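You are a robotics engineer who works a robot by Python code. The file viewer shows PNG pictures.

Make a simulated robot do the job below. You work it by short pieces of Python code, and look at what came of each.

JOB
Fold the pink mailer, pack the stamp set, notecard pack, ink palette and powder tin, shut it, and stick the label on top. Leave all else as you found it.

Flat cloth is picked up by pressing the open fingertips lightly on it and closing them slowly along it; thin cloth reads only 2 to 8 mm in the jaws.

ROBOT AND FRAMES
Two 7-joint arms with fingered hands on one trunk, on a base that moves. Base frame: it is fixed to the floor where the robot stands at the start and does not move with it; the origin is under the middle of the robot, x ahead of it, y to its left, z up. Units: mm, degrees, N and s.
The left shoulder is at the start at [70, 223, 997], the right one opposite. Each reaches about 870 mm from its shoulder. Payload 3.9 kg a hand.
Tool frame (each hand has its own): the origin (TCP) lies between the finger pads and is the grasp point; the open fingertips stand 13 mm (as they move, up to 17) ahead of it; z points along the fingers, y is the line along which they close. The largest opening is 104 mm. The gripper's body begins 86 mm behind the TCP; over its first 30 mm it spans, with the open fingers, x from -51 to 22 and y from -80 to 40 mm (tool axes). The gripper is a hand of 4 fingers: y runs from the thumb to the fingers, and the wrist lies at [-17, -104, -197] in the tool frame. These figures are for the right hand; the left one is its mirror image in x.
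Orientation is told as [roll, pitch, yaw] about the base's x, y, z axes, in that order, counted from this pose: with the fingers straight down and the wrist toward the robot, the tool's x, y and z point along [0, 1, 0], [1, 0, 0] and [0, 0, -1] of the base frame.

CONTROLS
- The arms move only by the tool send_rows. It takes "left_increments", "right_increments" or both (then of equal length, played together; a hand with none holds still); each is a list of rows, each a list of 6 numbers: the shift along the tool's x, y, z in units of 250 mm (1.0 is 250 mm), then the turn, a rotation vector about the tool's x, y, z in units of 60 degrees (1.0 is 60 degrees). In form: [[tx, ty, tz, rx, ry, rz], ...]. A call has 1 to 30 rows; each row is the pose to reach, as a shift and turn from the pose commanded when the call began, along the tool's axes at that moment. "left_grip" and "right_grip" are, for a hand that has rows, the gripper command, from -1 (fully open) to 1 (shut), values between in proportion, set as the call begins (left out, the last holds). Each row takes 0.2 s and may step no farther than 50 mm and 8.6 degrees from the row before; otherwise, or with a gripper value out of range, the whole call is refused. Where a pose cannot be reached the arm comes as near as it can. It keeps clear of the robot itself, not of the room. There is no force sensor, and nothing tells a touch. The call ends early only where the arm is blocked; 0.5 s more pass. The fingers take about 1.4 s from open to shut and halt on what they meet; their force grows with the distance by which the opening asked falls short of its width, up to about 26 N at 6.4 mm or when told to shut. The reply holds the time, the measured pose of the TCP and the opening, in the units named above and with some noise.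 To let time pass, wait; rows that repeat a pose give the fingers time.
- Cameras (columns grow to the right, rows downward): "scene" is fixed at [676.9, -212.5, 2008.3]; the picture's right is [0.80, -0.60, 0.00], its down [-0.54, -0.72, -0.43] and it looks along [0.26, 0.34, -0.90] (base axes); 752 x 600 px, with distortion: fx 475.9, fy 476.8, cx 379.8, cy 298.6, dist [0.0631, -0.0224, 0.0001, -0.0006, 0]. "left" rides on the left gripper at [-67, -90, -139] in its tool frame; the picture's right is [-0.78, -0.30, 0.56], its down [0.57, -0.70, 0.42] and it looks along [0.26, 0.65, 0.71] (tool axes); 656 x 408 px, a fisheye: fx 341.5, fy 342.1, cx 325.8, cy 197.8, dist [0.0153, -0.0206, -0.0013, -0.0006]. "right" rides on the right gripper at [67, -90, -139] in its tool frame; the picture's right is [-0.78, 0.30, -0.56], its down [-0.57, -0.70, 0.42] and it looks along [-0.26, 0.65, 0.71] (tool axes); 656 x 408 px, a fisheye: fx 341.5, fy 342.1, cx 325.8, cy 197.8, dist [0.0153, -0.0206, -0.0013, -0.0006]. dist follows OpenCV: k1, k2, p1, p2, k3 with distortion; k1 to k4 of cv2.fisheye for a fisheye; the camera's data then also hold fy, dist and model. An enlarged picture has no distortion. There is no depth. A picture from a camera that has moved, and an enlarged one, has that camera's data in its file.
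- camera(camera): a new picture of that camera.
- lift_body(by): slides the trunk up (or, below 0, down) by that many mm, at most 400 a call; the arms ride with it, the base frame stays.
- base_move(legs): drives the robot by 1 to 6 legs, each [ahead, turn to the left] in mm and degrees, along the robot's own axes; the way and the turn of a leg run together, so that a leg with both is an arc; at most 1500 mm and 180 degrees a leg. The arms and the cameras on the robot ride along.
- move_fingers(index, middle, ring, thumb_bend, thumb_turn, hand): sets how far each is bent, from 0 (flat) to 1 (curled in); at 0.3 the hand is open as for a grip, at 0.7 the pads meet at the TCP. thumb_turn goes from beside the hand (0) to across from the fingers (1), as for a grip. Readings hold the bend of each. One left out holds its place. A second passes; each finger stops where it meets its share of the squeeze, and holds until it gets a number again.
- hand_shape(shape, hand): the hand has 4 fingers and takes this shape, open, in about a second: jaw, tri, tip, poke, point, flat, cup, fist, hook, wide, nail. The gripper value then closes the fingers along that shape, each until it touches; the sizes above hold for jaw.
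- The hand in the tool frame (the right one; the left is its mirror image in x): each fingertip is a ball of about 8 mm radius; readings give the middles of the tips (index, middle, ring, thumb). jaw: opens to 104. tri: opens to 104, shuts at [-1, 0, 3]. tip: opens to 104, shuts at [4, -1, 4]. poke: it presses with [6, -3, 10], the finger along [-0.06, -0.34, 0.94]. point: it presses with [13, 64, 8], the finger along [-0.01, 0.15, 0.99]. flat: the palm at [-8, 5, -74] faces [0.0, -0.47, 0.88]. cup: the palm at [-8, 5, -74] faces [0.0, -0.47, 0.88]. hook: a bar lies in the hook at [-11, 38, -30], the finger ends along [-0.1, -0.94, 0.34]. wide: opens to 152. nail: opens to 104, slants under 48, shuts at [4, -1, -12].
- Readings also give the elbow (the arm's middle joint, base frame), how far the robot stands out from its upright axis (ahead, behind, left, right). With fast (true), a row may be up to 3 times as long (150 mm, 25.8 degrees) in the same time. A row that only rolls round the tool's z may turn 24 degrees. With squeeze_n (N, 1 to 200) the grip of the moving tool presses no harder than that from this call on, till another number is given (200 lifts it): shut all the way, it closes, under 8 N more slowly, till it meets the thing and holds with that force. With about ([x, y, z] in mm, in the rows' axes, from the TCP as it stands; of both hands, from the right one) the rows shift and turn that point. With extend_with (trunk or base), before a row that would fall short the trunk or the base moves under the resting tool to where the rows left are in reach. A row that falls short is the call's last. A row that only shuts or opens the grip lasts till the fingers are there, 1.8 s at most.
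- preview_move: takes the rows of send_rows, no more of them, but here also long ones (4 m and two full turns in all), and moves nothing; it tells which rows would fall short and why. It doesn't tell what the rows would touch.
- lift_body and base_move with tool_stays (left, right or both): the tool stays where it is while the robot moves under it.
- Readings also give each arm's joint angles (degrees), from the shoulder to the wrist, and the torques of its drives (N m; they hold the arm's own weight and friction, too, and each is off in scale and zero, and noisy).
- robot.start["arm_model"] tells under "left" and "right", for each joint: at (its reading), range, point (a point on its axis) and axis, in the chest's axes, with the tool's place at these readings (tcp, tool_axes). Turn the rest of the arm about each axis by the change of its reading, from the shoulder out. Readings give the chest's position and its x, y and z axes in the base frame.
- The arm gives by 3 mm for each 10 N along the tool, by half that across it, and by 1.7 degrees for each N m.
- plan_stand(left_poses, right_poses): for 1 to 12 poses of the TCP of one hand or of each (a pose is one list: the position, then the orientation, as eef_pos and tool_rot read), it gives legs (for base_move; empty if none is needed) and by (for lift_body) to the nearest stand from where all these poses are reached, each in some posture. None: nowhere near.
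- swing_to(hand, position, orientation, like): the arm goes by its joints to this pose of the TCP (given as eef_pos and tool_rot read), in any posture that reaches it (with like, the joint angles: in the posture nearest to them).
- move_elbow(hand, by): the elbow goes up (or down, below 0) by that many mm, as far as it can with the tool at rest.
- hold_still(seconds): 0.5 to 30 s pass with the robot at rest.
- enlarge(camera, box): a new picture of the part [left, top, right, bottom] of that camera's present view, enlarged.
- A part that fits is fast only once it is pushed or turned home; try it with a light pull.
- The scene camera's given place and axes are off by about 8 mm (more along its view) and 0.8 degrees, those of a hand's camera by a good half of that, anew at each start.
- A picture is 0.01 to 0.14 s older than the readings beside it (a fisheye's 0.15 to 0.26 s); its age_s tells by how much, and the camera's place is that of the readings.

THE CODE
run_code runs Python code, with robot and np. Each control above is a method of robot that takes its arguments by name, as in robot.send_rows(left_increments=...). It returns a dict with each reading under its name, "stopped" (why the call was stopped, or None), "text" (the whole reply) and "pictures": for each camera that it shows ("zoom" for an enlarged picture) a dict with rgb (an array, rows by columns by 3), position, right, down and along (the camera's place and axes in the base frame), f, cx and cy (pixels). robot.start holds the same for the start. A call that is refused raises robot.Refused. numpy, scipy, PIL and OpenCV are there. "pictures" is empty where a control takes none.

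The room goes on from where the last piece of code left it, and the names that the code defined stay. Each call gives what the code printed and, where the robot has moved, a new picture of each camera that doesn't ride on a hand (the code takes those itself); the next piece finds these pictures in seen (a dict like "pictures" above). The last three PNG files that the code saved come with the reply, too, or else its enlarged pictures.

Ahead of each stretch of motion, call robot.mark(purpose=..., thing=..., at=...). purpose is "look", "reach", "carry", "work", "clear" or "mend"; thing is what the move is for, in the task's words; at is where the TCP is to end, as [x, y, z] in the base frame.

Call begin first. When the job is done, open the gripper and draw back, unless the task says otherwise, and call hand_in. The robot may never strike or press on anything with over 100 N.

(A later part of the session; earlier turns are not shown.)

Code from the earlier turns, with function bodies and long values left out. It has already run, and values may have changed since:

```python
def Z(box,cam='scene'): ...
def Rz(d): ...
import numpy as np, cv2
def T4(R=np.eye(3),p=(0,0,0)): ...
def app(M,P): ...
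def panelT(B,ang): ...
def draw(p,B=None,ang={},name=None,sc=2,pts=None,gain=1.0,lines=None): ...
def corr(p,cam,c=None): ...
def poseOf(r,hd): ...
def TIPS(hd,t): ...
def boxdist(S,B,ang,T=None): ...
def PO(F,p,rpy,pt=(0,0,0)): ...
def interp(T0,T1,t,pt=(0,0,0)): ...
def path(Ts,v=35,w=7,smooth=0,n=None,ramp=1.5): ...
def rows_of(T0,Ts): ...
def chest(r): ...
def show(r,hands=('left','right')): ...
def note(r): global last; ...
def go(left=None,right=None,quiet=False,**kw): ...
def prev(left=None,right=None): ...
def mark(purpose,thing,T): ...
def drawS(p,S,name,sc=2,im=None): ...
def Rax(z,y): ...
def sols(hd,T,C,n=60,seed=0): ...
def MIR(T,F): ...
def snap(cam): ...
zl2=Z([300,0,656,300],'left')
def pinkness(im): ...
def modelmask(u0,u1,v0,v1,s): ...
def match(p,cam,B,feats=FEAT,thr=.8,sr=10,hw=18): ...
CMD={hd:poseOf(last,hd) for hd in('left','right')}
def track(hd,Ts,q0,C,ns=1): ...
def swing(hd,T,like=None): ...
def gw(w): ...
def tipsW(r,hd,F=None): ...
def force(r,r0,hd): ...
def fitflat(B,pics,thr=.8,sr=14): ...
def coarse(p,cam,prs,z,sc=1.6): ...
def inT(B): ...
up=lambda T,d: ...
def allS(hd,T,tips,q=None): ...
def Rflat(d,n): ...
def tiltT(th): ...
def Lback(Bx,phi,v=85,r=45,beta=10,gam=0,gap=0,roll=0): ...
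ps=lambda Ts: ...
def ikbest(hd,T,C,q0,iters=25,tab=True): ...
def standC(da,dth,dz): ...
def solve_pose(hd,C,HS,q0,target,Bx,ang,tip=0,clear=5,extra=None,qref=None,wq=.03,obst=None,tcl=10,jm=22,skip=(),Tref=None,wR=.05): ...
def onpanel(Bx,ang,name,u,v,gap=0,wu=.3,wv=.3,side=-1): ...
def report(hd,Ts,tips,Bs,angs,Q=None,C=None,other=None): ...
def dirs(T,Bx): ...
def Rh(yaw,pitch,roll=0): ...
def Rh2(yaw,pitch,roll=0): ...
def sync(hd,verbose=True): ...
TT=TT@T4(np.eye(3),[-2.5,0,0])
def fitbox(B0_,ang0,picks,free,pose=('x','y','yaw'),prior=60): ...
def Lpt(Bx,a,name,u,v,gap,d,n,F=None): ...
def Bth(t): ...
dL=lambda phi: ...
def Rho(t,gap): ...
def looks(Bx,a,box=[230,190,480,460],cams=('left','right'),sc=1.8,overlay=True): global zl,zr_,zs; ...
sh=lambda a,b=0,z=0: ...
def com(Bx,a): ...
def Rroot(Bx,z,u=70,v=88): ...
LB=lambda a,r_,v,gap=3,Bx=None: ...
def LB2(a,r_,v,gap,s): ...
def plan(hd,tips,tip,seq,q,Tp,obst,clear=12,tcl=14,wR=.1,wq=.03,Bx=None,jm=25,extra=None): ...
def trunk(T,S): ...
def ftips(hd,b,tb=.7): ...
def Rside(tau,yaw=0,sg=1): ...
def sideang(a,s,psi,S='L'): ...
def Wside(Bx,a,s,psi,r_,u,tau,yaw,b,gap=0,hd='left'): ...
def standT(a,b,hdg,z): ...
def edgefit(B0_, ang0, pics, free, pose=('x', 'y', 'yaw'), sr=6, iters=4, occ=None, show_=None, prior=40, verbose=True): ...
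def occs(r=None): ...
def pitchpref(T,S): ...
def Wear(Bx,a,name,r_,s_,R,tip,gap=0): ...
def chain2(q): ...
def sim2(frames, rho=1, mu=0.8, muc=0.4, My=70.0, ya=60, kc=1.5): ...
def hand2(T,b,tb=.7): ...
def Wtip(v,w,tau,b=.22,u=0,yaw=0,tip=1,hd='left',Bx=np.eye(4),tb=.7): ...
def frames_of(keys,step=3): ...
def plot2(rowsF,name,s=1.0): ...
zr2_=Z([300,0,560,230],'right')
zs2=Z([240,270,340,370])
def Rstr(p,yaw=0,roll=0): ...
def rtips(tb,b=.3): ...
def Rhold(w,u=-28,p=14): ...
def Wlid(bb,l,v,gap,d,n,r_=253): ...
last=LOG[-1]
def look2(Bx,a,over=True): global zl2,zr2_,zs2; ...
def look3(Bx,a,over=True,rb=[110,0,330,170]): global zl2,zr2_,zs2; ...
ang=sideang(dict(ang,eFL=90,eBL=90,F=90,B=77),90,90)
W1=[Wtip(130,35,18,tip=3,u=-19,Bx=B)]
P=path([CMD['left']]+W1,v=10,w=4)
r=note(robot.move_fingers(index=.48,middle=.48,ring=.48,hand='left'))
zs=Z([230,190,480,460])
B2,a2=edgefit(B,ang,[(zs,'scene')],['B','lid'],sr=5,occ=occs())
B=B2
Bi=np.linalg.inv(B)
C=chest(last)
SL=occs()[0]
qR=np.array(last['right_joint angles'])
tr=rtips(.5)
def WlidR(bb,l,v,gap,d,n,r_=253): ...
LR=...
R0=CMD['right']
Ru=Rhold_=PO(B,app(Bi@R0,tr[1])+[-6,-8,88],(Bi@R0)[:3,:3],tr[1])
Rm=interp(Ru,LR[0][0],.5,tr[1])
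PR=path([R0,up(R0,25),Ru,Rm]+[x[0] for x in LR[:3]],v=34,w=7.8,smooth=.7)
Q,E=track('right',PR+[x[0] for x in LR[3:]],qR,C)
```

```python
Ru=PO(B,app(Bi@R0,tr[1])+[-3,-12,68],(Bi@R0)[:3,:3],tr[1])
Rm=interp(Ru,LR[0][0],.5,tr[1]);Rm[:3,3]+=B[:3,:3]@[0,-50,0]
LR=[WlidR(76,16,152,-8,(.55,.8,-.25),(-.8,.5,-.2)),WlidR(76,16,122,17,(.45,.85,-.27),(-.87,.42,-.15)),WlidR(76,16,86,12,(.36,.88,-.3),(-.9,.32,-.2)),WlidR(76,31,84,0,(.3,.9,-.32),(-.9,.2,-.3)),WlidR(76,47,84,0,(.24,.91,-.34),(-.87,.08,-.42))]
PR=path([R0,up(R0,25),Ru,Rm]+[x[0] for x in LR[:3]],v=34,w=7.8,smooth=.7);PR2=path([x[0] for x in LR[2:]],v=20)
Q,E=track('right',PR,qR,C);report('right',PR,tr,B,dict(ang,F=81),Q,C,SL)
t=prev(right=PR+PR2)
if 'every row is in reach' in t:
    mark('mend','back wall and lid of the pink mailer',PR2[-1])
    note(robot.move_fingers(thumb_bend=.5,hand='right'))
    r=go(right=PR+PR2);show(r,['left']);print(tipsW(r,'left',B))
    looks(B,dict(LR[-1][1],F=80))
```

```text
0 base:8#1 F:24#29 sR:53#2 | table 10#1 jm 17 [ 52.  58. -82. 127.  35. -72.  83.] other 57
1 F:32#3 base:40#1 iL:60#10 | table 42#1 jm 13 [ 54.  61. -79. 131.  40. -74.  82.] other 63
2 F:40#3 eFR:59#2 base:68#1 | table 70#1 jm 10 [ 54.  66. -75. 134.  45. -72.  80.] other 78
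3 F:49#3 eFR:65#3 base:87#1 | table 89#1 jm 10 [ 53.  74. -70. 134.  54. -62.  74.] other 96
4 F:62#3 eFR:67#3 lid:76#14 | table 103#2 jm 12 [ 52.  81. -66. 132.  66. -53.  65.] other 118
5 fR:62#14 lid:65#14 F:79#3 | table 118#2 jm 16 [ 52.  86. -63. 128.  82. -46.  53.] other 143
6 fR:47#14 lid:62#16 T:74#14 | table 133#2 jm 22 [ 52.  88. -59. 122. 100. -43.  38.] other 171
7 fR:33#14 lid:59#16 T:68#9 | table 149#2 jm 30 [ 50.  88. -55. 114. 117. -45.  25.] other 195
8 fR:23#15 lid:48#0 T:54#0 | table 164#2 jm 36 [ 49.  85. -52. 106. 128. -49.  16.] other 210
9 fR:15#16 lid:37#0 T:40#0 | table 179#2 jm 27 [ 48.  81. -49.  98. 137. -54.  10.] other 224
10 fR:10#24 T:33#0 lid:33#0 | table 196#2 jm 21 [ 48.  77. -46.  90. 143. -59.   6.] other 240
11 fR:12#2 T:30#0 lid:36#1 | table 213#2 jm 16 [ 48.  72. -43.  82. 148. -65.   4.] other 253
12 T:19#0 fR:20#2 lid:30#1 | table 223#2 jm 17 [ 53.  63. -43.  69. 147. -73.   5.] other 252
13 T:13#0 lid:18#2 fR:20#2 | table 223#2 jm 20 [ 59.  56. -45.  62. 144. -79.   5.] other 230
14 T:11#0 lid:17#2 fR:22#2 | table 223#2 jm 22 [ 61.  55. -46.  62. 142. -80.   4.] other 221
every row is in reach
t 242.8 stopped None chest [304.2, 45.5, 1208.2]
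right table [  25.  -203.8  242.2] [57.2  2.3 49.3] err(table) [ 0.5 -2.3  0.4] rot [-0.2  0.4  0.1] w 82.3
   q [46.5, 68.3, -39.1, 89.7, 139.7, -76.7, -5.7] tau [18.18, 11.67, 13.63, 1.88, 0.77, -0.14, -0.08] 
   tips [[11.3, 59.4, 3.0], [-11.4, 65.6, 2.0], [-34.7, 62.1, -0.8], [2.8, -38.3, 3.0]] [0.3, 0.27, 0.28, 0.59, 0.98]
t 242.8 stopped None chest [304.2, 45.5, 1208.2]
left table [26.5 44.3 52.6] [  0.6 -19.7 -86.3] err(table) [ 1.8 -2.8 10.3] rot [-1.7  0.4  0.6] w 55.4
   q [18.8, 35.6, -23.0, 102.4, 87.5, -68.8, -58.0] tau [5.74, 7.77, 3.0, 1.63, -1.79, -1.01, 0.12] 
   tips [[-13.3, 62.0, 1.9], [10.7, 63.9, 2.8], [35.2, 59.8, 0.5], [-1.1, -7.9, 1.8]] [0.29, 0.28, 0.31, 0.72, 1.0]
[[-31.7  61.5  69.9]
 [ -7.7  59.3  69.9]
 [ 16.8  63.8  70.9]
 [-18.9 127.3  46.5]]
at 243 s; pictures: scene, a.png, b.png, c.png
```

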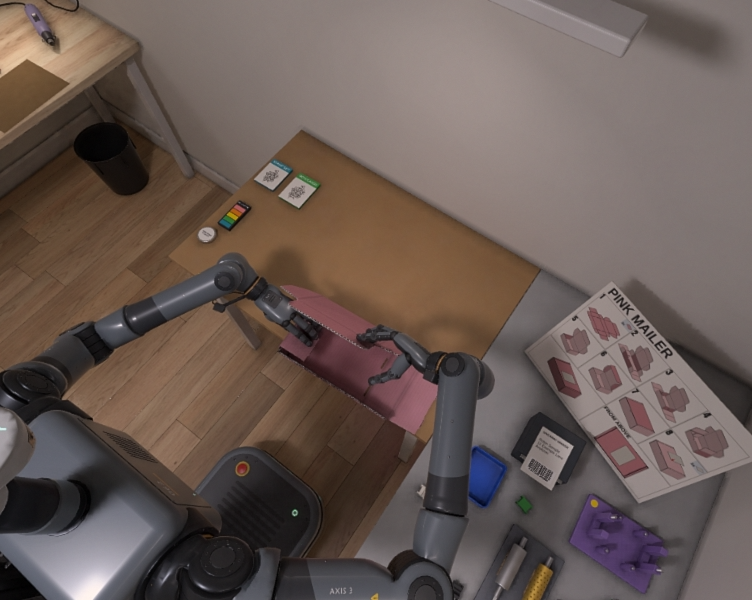

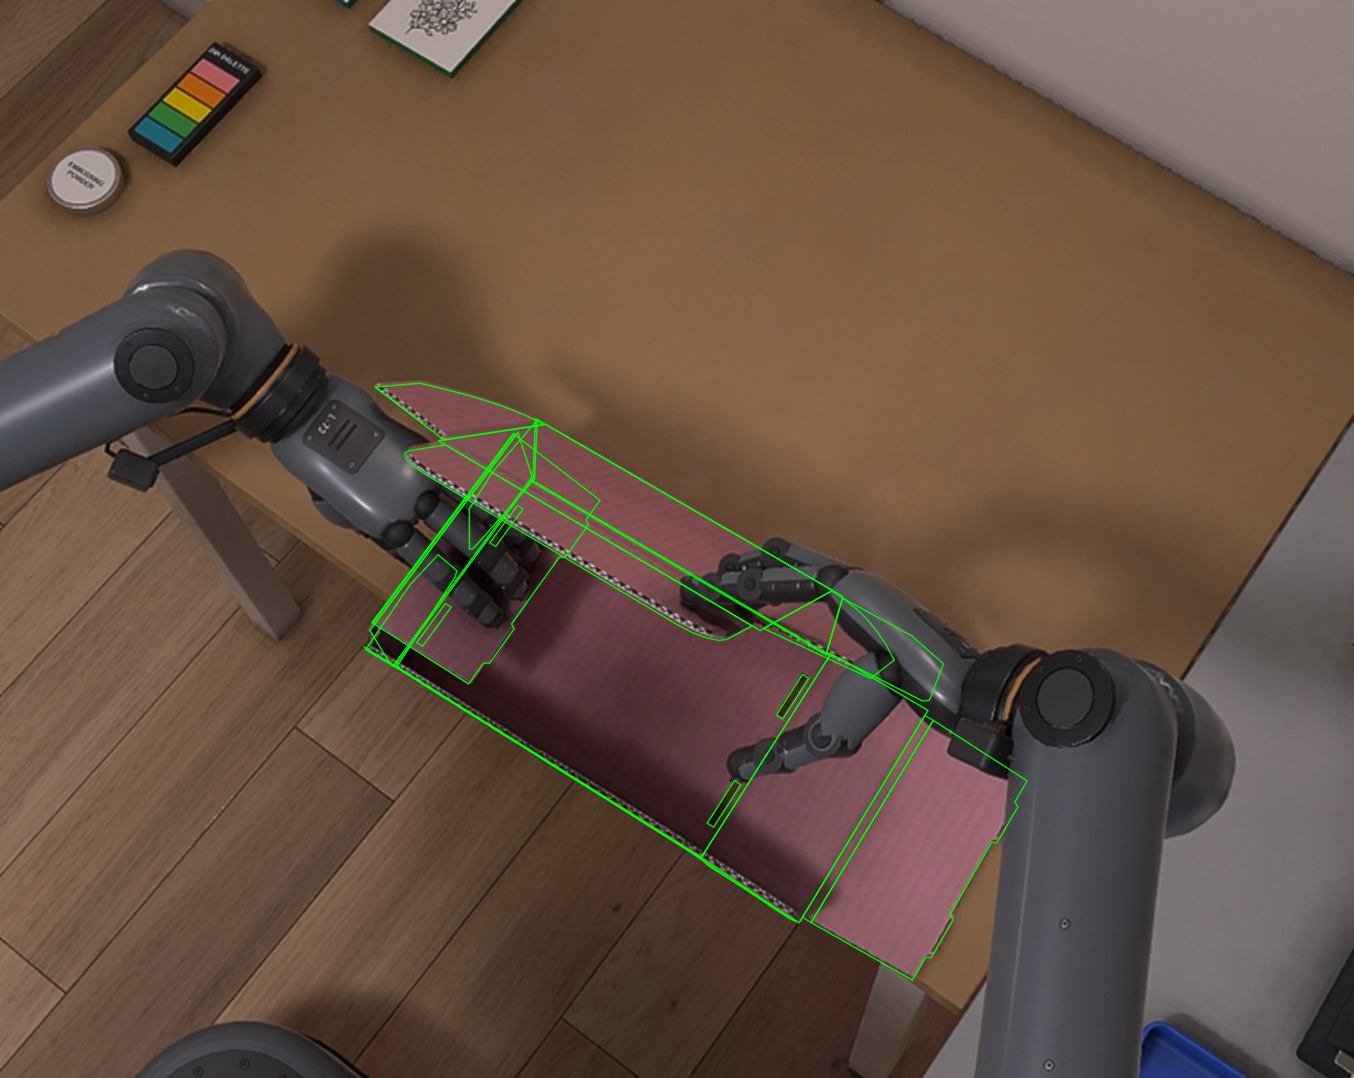

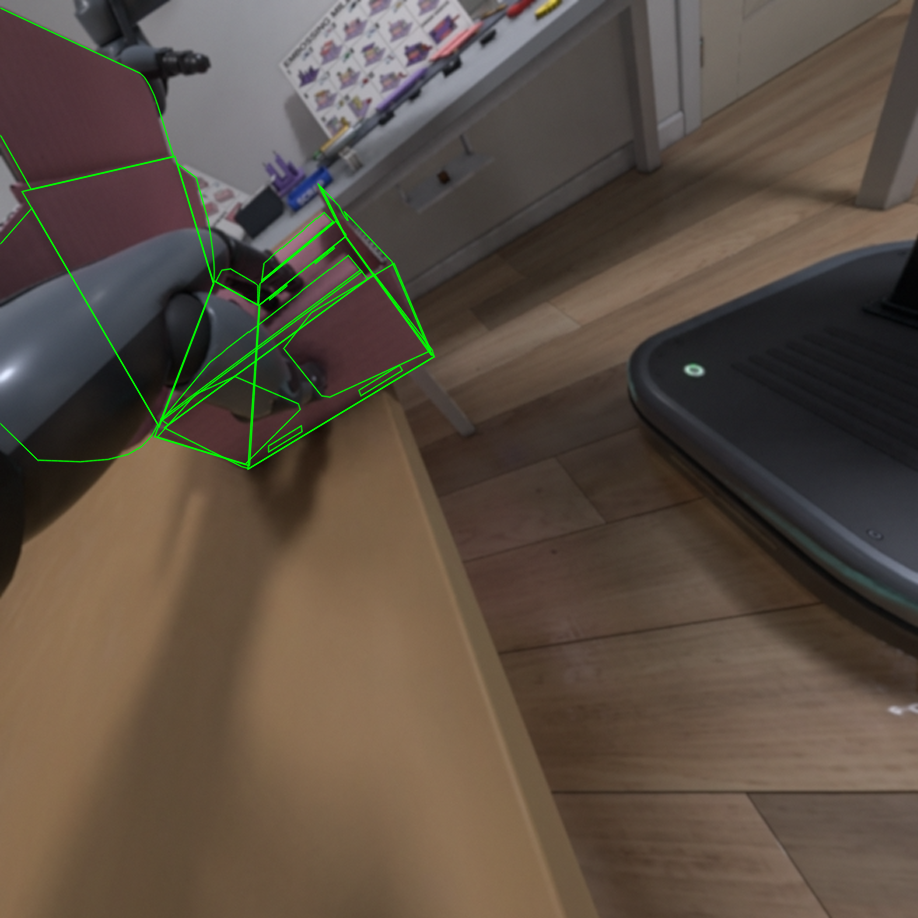

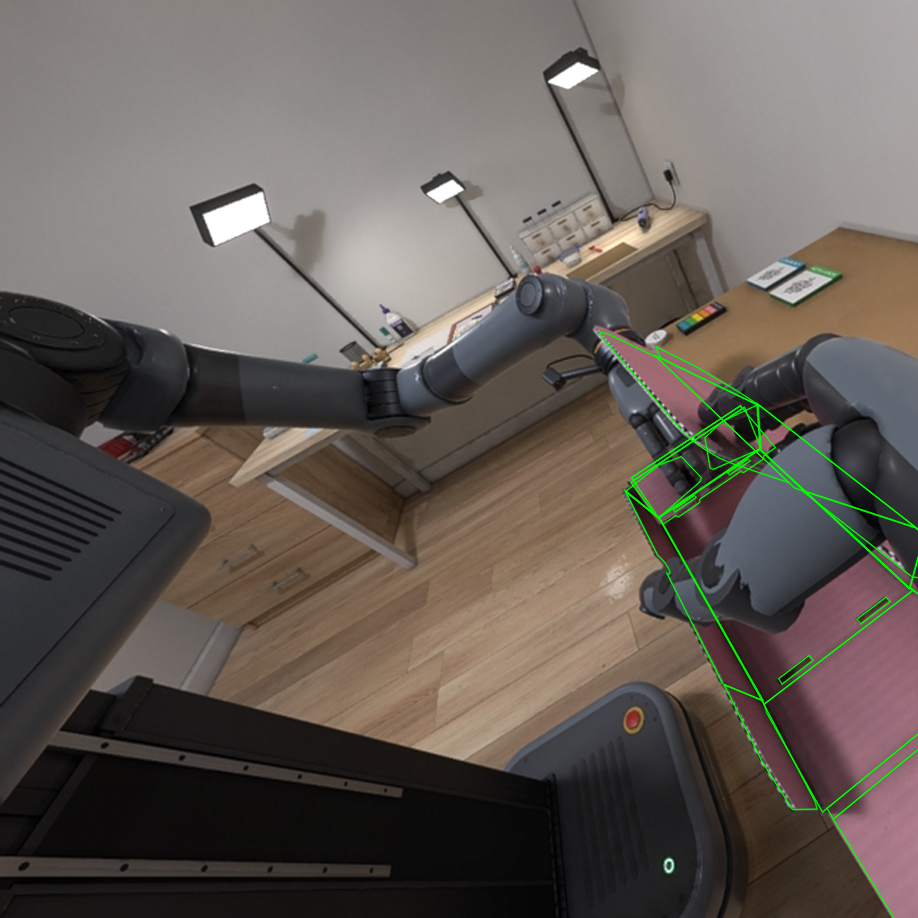

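```python
tr=np.array(last['right_fingertips'])
Lu=Wtip(130.5,40,29,tip=3,u=-19,Bx=B);print(app(Bi@Lu,ftips('left',.22)).round())
Ra=WlidR(76,28,84,0,(.3,.9,-.32),(-.9,.2,-.3))[0];Rb=WlidR(92,29,84,0,(.24,.91,-.34),(-.87,.08,-.42))[0];Rc=WlidR(86,22,90,8,(.3,.9,-.32),(-.9,.2,-.3))[0]
PR=path([CMD['right'],Ra],v=20)+path([Ra,Rb],v=15)+path([Rb,Rc],v=15);print(len(PR))
mark('mend','back wall of the pink mailer',Rb)
note(robot.move_fingers(index=.22,middle=.22,ring=.22,hand='left'))
r=go(left=path([CMD['left'],Lu],v=10,w=4,n=4),right=PR);print(tipsW(r,'left',B))
ang.update(B=87,lid=25,F=80,rL=40,iL=52,sL=90)
looks(B,ang)
```

```text
[[-32.  63.  82.]
 [ -8.  59.  82.]
 [ 17.  63.  85.]
 [-19. 130.  40.]]
18
t 248.9 stopped None chest [304.9, 45.9, 1205.8]
left table [26.9 48.3 48.7] [  0.5 -29.4 -85.7] err(table) [1.9 0.4 0. ] rot [-0.4  0.5 -0.1] w 62.1
   q [15.5, 33.4, -17.7, 98.6, 96.4, -69.3, -67.0] tau [11.79, 4.44, 5.36, 7.35, 0.24, 0.29, 0.05] 
   tips [[-13.1, 65.3, -0.2], [10.9, 73.0, -0.4], [35.0, 69.7, -3.1], [-0.5, -9.1, 2.9]] [0.26, 0.22, 0.23, 0.69, 1.0]
right table [  55.2 -201.7  267. ] [64.5  5.2 43.5] err(table) [-0.1  1.4 -0.5] rot [-0.2  0.3 -0. ] w 82.4
   q [50.3, 66.3, -40.1, 83.1, 142.9, -77.0, 1.8] tau [19.19, 11.72, 13.76, 1.4, 0.73, 0.17, -0.05] 
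   tips [[11.3, 59.4, 3.0], [-11.4, 65.6, 2.0], [-35.2, 59.6, 0.2], [2.8, -38.3, 3.0]] [0.3, 0.27, 0.3, 0.58, 0.98]
[[-30.1  67.5  79.1]
 [ -6.1  61.   83.3]
 [ 18.   65.4  84.2]
 [-17.6 130.9  40. ]]
at 249 s; pictures: scene, a.png, b.png, c.png
```

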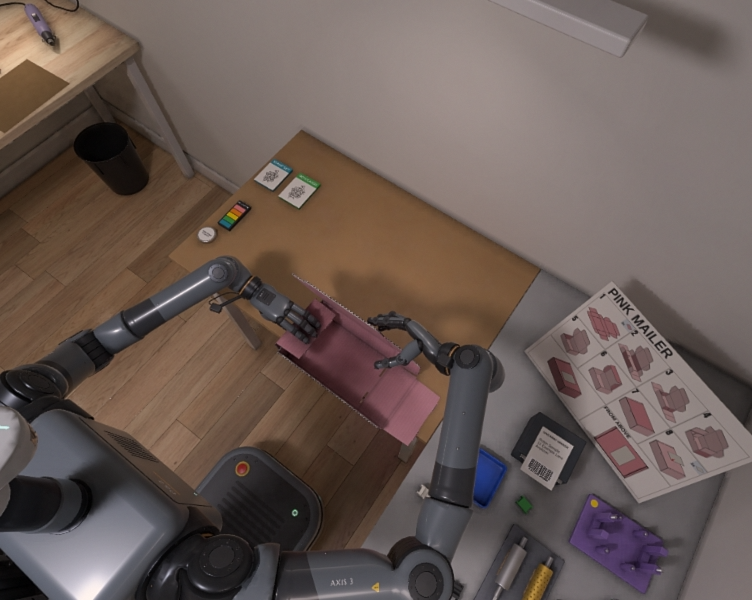

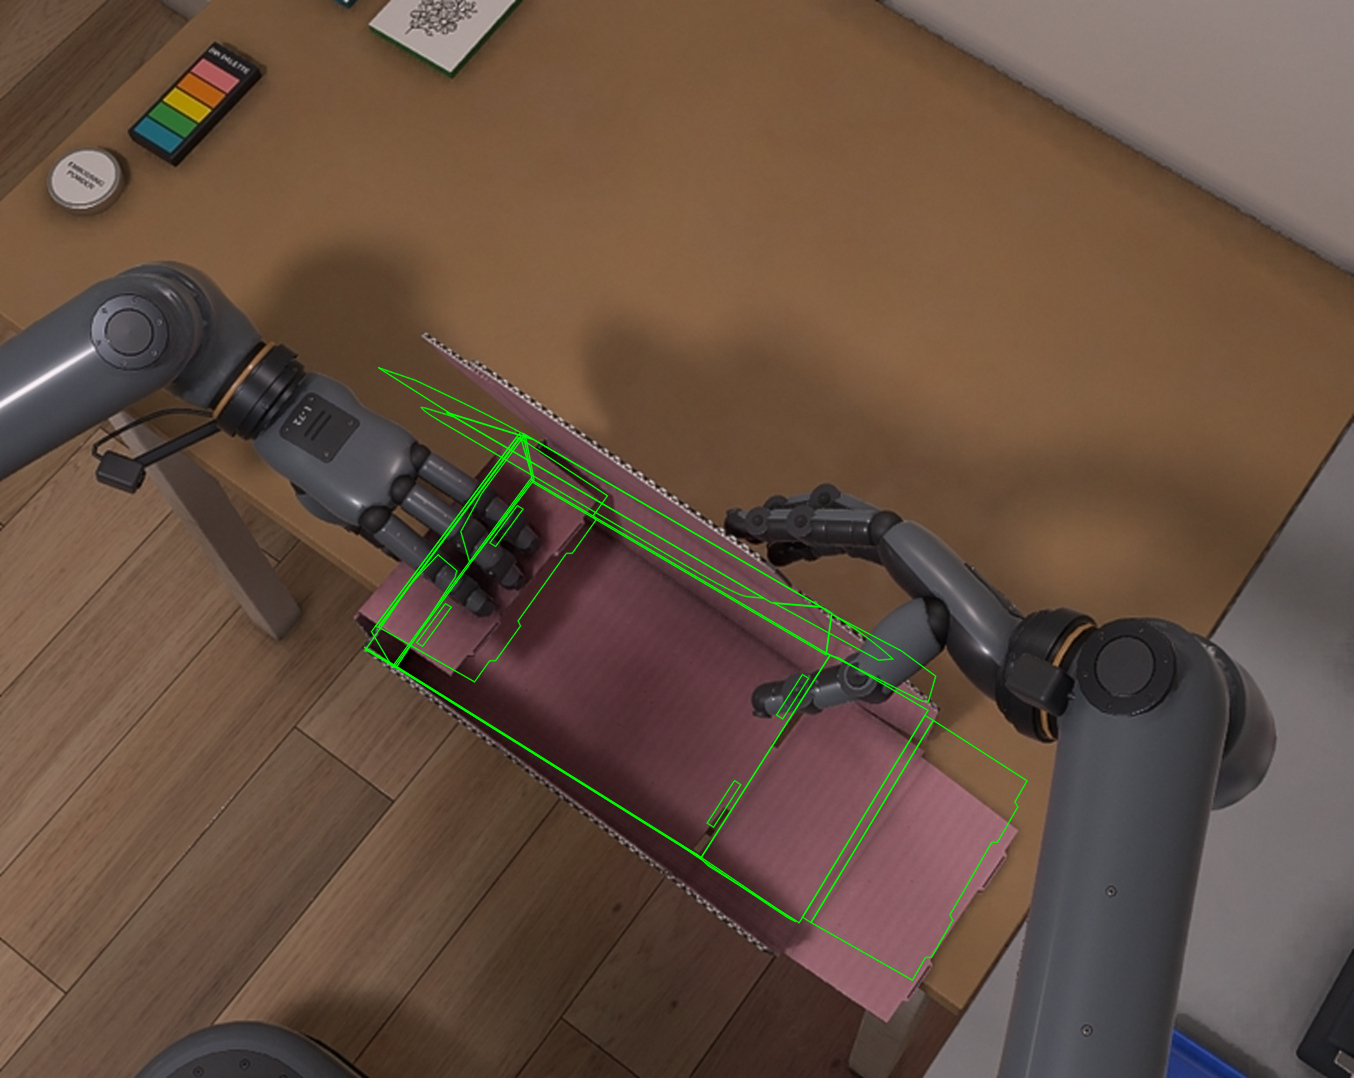

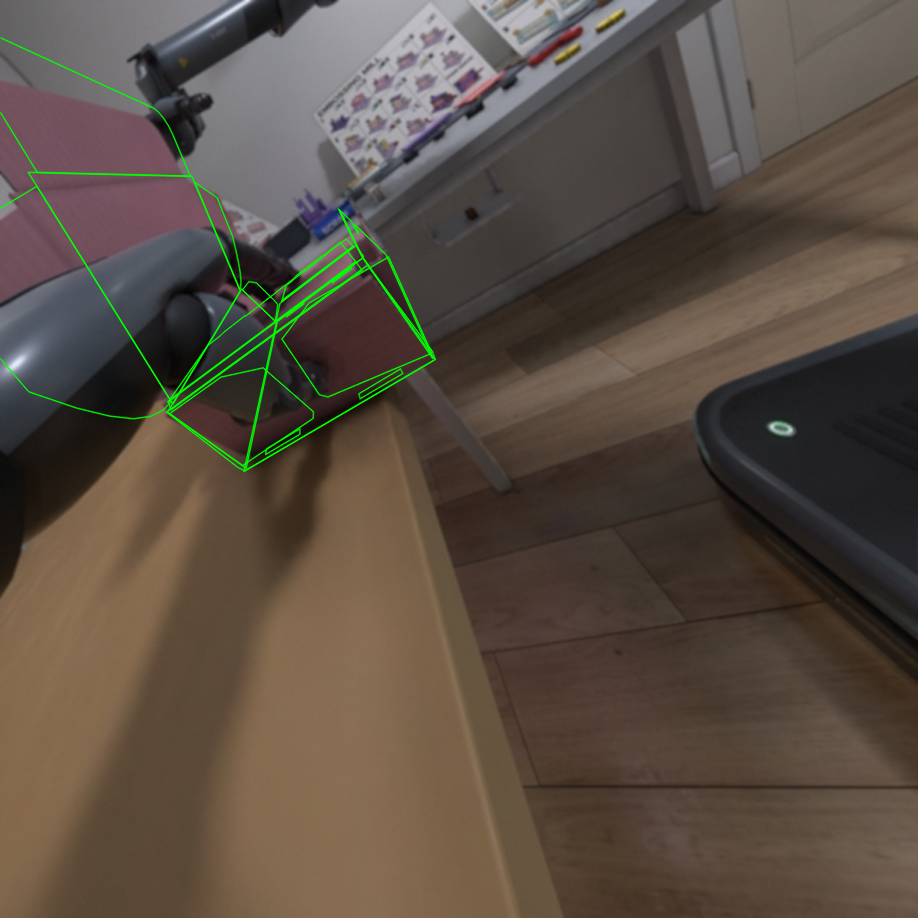

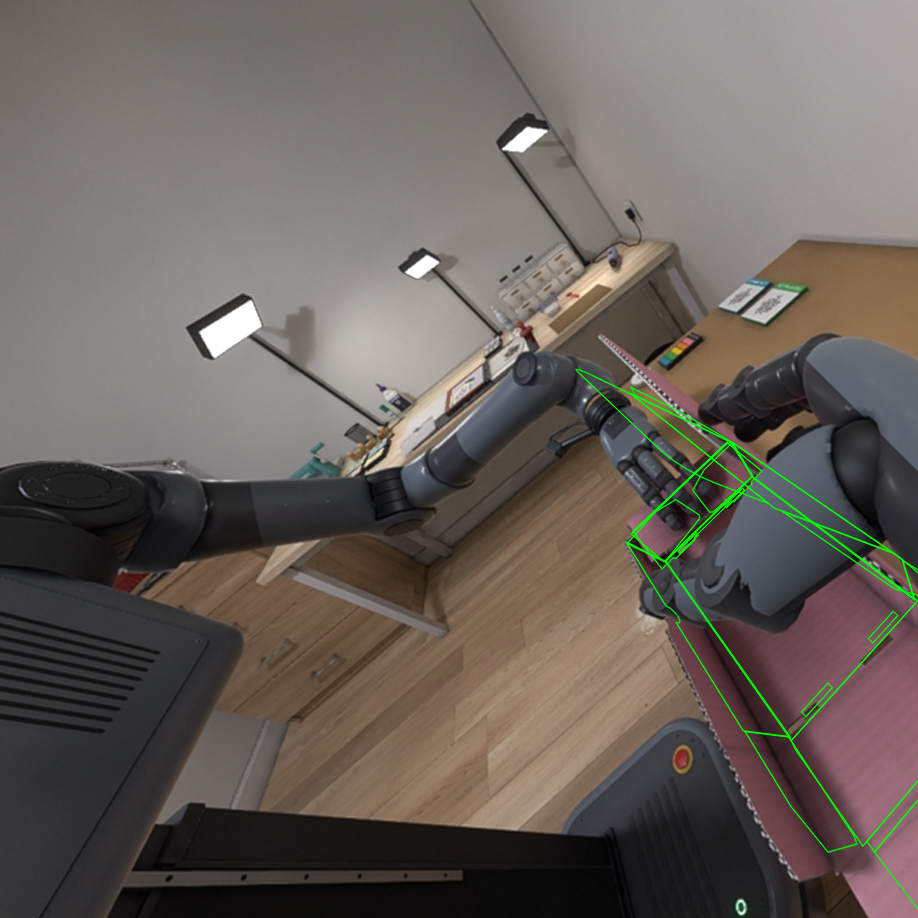

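```python
B0_=B@T4(Rz(-6),[-12,0,0])
B3,a3=fitbox(B0_,dict(ang,sL=80,B=80,lid=20),[(zs,'scene',1.8,[((1017,831),'iR',(73,-270.5)),((887,1021),'iR',(-73,-270.5)),((424,335),'fL',(276,172.7)),((366,652),'F',(-151,117.5)),((356,616),'sL',(-80,193.5)),((450,673),'iL',(-73,270.5)),((918,756),'sR',(80,-193.5)),((545,441),'B',(151,117.5))]),(zr_,'right',1.4,[((602,338),'fL',(276,172.7))])],['sL','iL','F','B','lid'],pose=('x','y','yaw'))
B2,a2=edgefit(B3,a3,[(zs,'scene')],['B','lid'],sr=4,occ=occs());print(inT(B2))
zs2=Z([265,270,385,390]);draw(corr(zs2,'scene'),B2,a2,name='a.png',sc=1.6,gain=1.3)
draw(corr(zs2,'scene'),None,a2,name='b.png',sc=1.6,gain=1.4)
print(tipsW(last,'left',B2))
```

```text
mm [1.8 2.2 1.  3.1 0.8 0.1 5.5 1.4]
  mm [65.]
{'x': (3.8, 0.9), 'y': (-6.7, 0.8), 'yaw': (1.3, 0.2), 'sL': (77.9, 1.5), 'iL': (62.3, 6.3), 'F': (77.5, 2.1), 'B': (85.6, 1.7), 'lid': (15.4, 2.4)}
[174] med 0.84 {'x': (-1.5, 1.1), 'y': (1.1, 0.7), 'yaw': (0.6, 0.2), 'B': (78.3, 1.5), 'lid': (26.8, 1.8)}
(array([ 43.1, -81.2,   1.7]), array([0. , 0. , 0.1]))
[[-25.   71.8  79.1]
 [ -0.6  67.1  83.3]
 [ 23.1  73.1  84.2]
 [-17.  135.9  40. ]]
at 249 s; pictures: a.png, b.png
```

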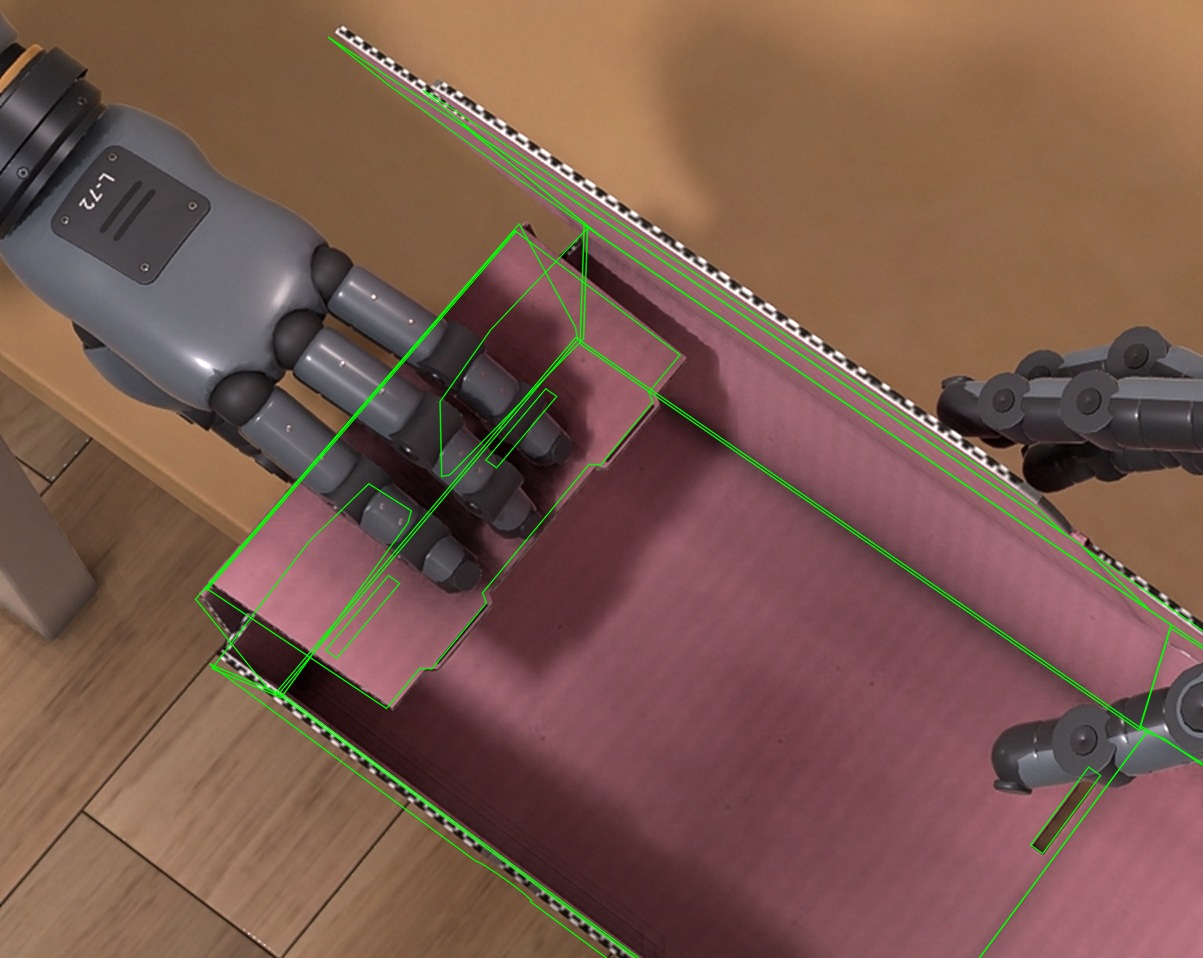

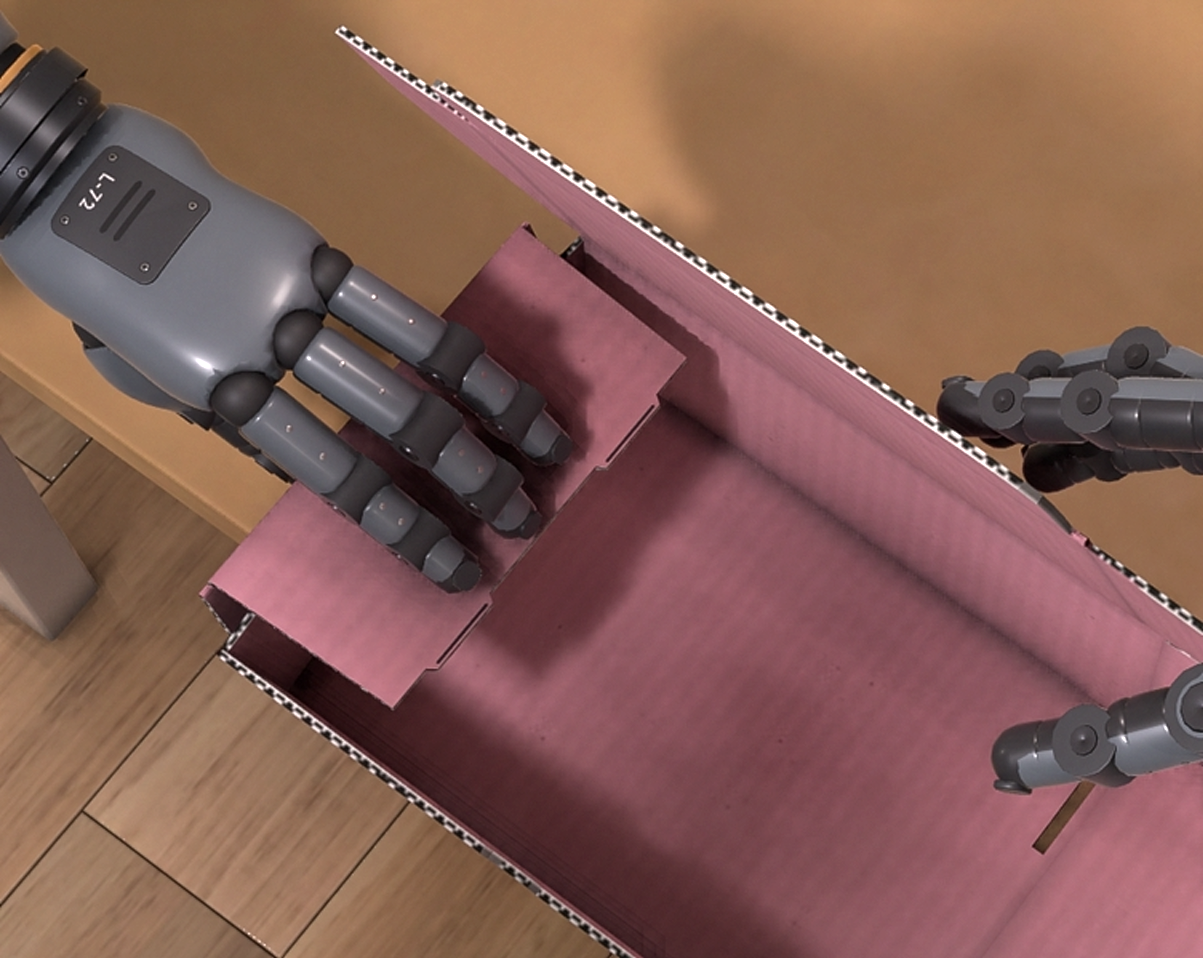

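```python
B3,a3=fitbox(B2,a2,[(zs,'scene',1.8,[((1017,831),'iR',(73,-270.5)),((887,1021),'iR',(-73,-270.5))]),(zs2,'scene',1.6,[((338,32),'fL',(276,172.7)),((580,240),'B',(151,117.5)),((224,656),'F',(-151,117.5)),((203,597),'sL',(-80,193.5)),((392,709),'iL',(-73,270.5)),((686,358),'iL',(73,270.5)),((1039,849),'base',(25.5,-114)),((1084,541),'lid',(304.7,-109.7)),((1169,644),'B',(151,-115)),((529,226),'sL',(80,193.5))])],['sL','iL','F','B','lid'],pose=('x','y','yaw'))
print(inT(B3));print(tipsW(last,'left',B3))
Ti=np.linalg.inv(panelT(B3,a3)['iL']);print(app(Ti@poseOf(last,'left'),last['left_fingertips'])-[0,199.7,0])
Ti=np.linalg.inv(panelT(B3,a3)['T']);print(app(Ti@poseOf(last,'right'),last['right_fingertips'])-[78.5,0,0])
print(app(np.linalg.inv(TT),com(B3,a3)))
```

```text
mm [2.1 2.4]
  mm [0.9 0.8 1.4 0.2 0.3 0.8 1.2 1.  3.9 0.8]
{'x': (0.7, 0.7), 'y': (-1.6, 0.6), 'yaw': (-0.4, 0.2), 'sL': (78.3, 1.0), 'iL': (62.8, 4.0), 'F': (79.9, 1.5), 'B': (83.5, 1.3), 'lid': (18.7, 1.8)}
(array([ 43.9, -82.7,   1.7]), array([ 0. ,  0. , -0.3]))
[[-26.2  73.2  79.1]
 [ -1.8  68.6  83.3]
 [ 21.9  74.8  84.2]
 [-18.7 137.3  40. ]]
[[-26.2  58.8  -4.4]
 [ -1.8  63.3  -8.6]
 [ 21.9  57.   -9.4]
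 [-18.7  -4.6  35.9]]
[[ 273.3  -72.    -6.6]
 [ 251.   -76.6  -12.6]
 [ 230.9  -90.7  -10.8]
 [ 288.9 -142.4   59.8]]
[-759.1  -97.8 -729.7]
at 249 s; pictures: none, as the robot has not moved
```

```python
B=TT@T4(Rz(-.2),[43.6,-82.2,1.7]);Bi=np.linalg.inv(B);ang.update(B=83.5,lid=19,F=80,sL=78,rL=40,iL=63)
C=chest(last);SL=occs()[0];qR=np.array(last['right_joint angles']);tr=np.array(last['right_fingertips'])
def Rhold(w,u=-28,p=14,v=-36): return PO(B,[u,v,w],Rstr(p),rtips(.3)[1])
Ro=WlidR(83,17,128,10,(.42,.86,-.27),(-.87,.4,-.15))[0];Ro2=WlidR(83,17,160,-15,(.52,.8,-.27),(-.8,.5,-.2))[0]
Ru=Rhold(80,u=-33,v=-48);Rm=interp(Ru,Ro2,.5,tr[1]);Rm[:3,3]+=B[:3,:3]@[-8,-45,0]
PR=path([CMD['right'],Ro,Ro2,Rm,Ru,Rhold(40,u=-32),Rhold(13,u=-31)],v=34,w=7.8,smooth=.7)+[Rhold(8,u=-31),Rhold(5,u=-31)]
Q,E=track('right',PR,qR,C);report('right',PR,tr,B,ang,Q,C,SL)
t=prev(right=PR)
```

```text
0 T:1#0 lid:5#2 fR:11#2 | table 223#2 jm 20 [ 49.  67. -40.  83. 144. -76.   3.] other 208
1 T:10#0 lid:11#2 fR:13#2 | table 224#2 jm 17 [ 46.  70. -38.  84. 147. -73.   5.] other 225
2 fR:18#2 T:21#0 lid:27#2 | table 224#2 jm 13 [ 40.  75. -35.  88. 151. -68.   7.] other 243
3 fR:20#2 T:36#0 lid:42#1 | table 217#2 jm 10 [ 31.  84. -31.  97. 154. -60.   5.] other 258
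4 fR:18#2 T:37#0 lid:41#1 | table 200#2 jm 14 [ 31.  89. -33. 104. 150. -54.   7.] other 248
5 fR:17#16 lid:37#0 T:39#0 | table 184#2 jm 21 [ 32.  93. -36. 111. 143. -48.  11.] other 234
6 fR:17#16 lid:43#0 T:46#0 | table 169#2 jm 26 [ 34.  96. -39. 118. 133. -44.  19.] other 220
7 fR:24#15 lid:52#9 T:55#9 | table 155#2 jm 19 [ 37.  98. -43. 125. 119. -40.  30.] other 208
8 fR:31#14 lid:52#16 T:59#7 | table 140#2 jm 12 [ 39.  97. -48. 132. 100. -40.  45.] other 189
9 fR:41#14 lid:47#14 T:58#14 | table 125#2 jm 8 [ 40.  92. -52. 136.  79. -46.  62.] other 162
10 fR:51#14 lid:51#14 T:65#13 | table 110#2 jm 6 [ 42.  84. -56. 138.  63. -56.  73.] other 136
11 F:57#3 lid:62#14 fR:67#14 | table 95#2 jm 6 [ 45.  74. -62. 138.  51. -69.  80.] other 111
12 F:43#3 eFR:65#2 lid:72#14 | table 78#1 jm 8 [ 48.  64. -68. 136.  43. -80.  85.] other 89
13 F:29#3 base:49#1 iL:66#9 | table 50#1 jm 12 [ 48.  58. -73. 132.  38. -83.  87.] other 74
14 base:17#1 F:18#29 sR:57#2 | table 18#1 jm 16 [ 47.  55. -76. 128.  33. -80.  87.] other 67
15 base:6#1 F:15#29 sR:54#2 | table 7#1 jm 17 [ 46.  54. -77. 127.  32. -79.  87.] other 67
16 base:1#1 F:12#28 sR:52#2 | table 2#1 jm 18 [ 45.  54. -77. 126.  31. -79.  88.] other 67
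17 base:-2#1 F:11#28 sR:52#2 | table -1#1 jm 18 [ 45.  54. -77. 126.  31. -78.  88.] other 67
every row is in reach
at 249 s; pictures: scene
```

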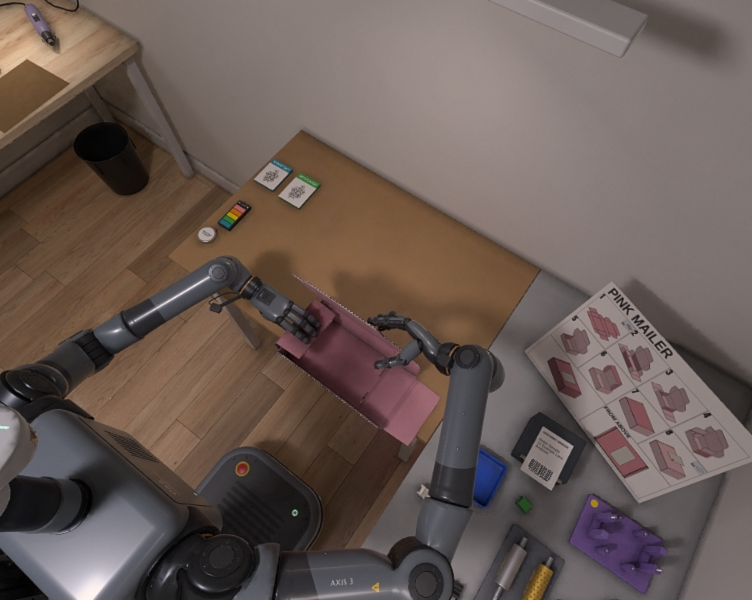

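```python
mark('reach','front wall of the pink mailer',PR[-1])
r=go(right=PR);print(tipsW(r,'right',B))
r=note(robot.move_fingers(thumb_bend=.84,hand='right'));print(tipsW(r,'right',B))
Lu=Wtip(129.5,41,30,tip=3,u=-19,Bx=B)
mark('work','left side wall of the pink mailer',Lu)
r=go(left=path([CMD['left'],Lu],v=5,w=3));print(tipsW(r,'left',B));print(tipsW(r,'right',B))
ang.update(F=90,sL=90,rL=40,iL=52)
look3(B,ang)
```

```text
t 253.5 stopped None chest [303.9, 46.2, 1205.4]
right table [ -44.8 -104.3   29.4] [ 0.2 13.4 -0.3] err(table) [-0.1  2.6  4.1] rot [-0.6  0.2  0.1] w 82.4
   q [41.7, 52.7, -73.9, 126.3, 29.4, -80.2, 85.6] tau [11.39, 5.06, 7.47, 2.39, -0.49, -0.07, 0.0] 
   tips [[11.3, 59.4, 3.0], [-11.4, 63.8, 2.3], [-35.2, 59.6, 0.2], [2.8, -38.3, 3.0]] [0.3, 0.28, 0.3, 0.57, 0.98]
[[ -31.2  -11.2   11.1]
 [ -26.8  -33.9   10.6]
 [ -30.5  -57.7   13.6]
 [-126.2  -19.4   33.7]]
[[-31.2 -11.2  10.9]
 [-27.1 -33.6  10.8]
 [-30.5 -57.7  13.4]
 [-95.  -14.9  31.4]]
t 256.7 stopped None chest [303.6, 46.1, 1205.3]
left table [26.4 42.4 51.8] [  0.3 -30.3 -90.3] err(table) [1.4 1.3 2. ] rot [-0.3  0.2  0.1] w 64.7
   q [18.5, 32.3, -18.3, 94.7, 99.0, -73.2, -70.3] tau [11.94, 4.22, 5.25, 7.14, 0.36, 0.36, 0.13] 
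   tips [[-15.0, 70.6, -3.1], [11.0, 73.5, 1.0], [35.0, 69.7, -3.1], [0.2, -8.0, 3.1]] [0.22, 0.22, 0.23, 0.72, 1.0]
[[-32.8  65.1  88.3]
 [ -6.8  60.6  86.4]
 [ 17.2  65.9  88.1]
 [-17.4 129.9  43.4]]
[[-32.1 -12.3  10.6]
 [-25.9 -34.7   9.4]
 [-31.4 -58.8  13.1]
 [-82.7 -13.9  30.2]]
at 257 s; pictures: scene, a.png, b.png, c.png
```

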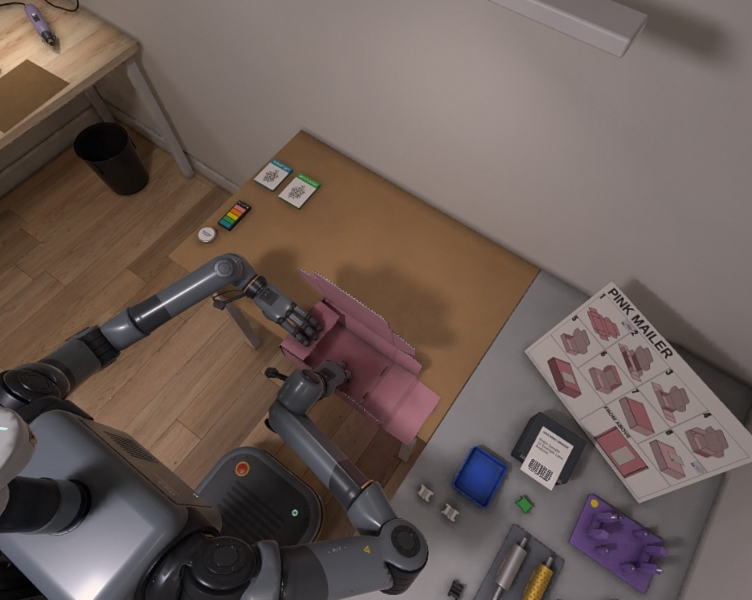

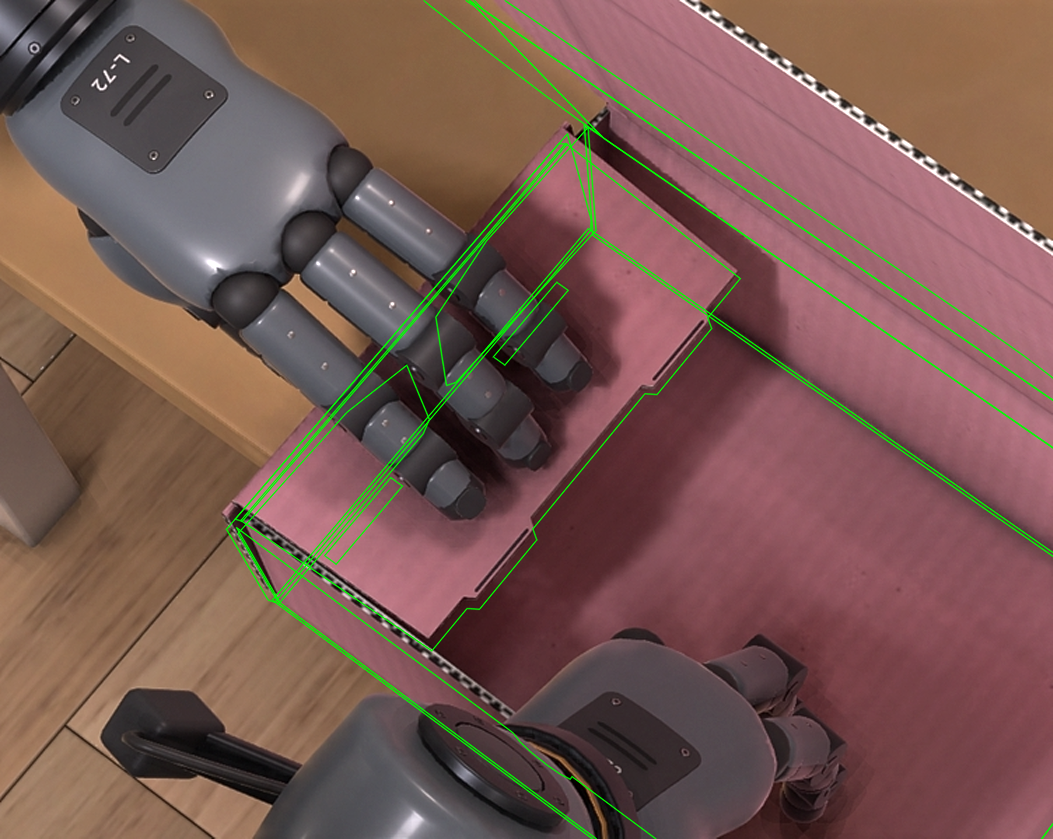

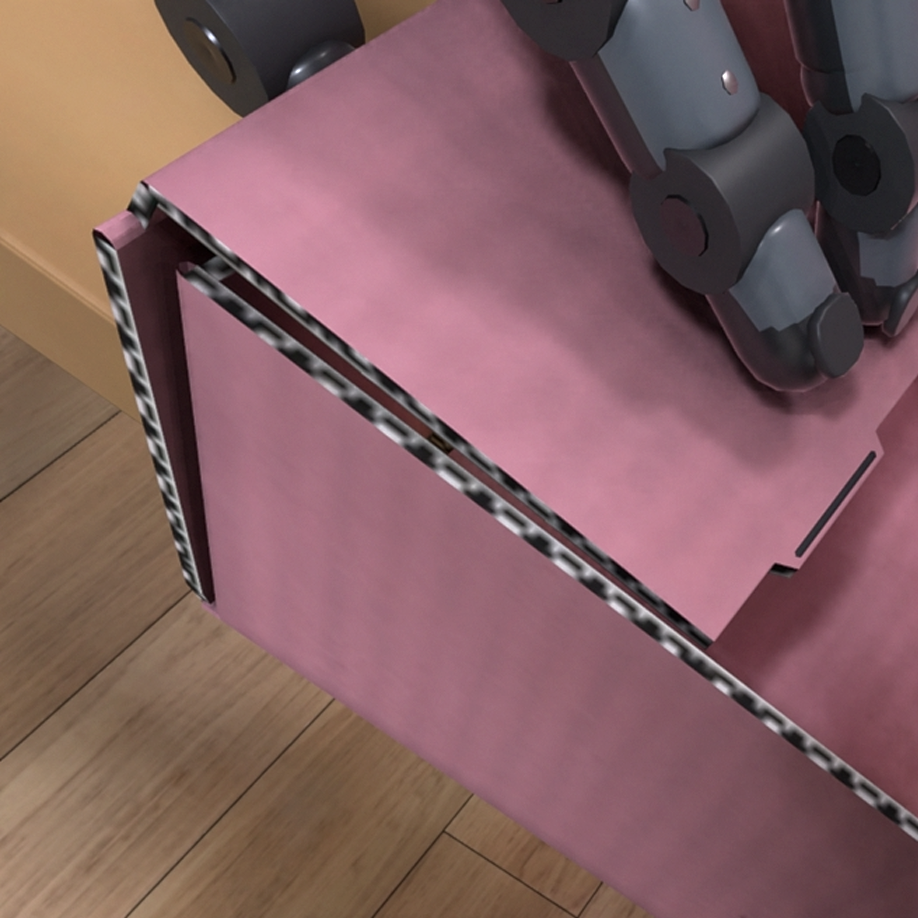

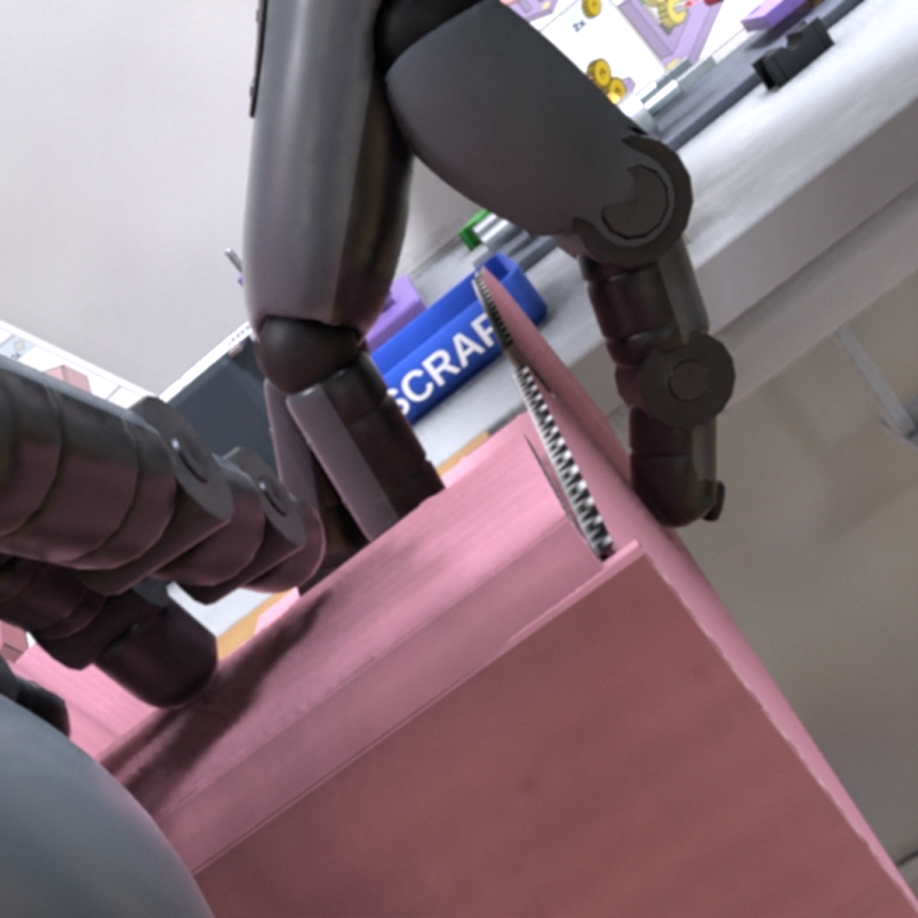

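```python
zs=Z([230,190,480,460])
B2,a2=edgefit(B,dict(ang,B=77,lid=16,sL=86),[(zs,'scene')],['B','lid','eBR'],sr=5,occ=occs());print(inT(B2))
draw(corr(zs,'scene'),B2,a2,name='a.png',sc=1.8)
def Rend(dl,rho=0,yaw=0):
    d=np.radians(dl);z=np.array([0,np.cos(d),-np.sin(d)]);y=np.array([1.,0,0]);R=np.array([np.cross(y,z),y,z]).T
    return Rz(yaw)@R@Rz(-rho)
def gtips(hd,y):
    b=np.interp(y,[8,38,60,84],[.7,.47,.3,.13]);t=ftips('right',b);t[:3,1]=y;t[3]=[0,-y,np.interp(y,[8,60,84],[3,1,-13])];t[:3,2]=np.array([4,4,0])+np.interp(y,[60,84],[0,-15]);return TIPS(hd,t)
print(Rend(15,18).round(2),app(T4(Rend(15,18)),gtips('right',50)).round())
```

```text
[183] med 0.64 {'x': (2.0, 0.7), 'y': (0.2, 0.7), 'yaw': (-0.7, 0.2), 'B': (75.6, 1.1), 'lid': (23.6, 1.4), 'eBR': (-1.5, 2.4)}
(array([ 45.6, -82. ,   1.7]), array([ 0. ,  0. , -0.9]))
[[-0.3  0.9  0. ]
 [ 0.2  0.1  1. ]
 [ 0.9  0.3 -0.3]] [[ 44.  11.  24.]
 [ 51.   5.   4.]
 [ 58.  -4. -16.]
 [-48.  -3. -15.]]
at 257 s; pictures: a.png
```

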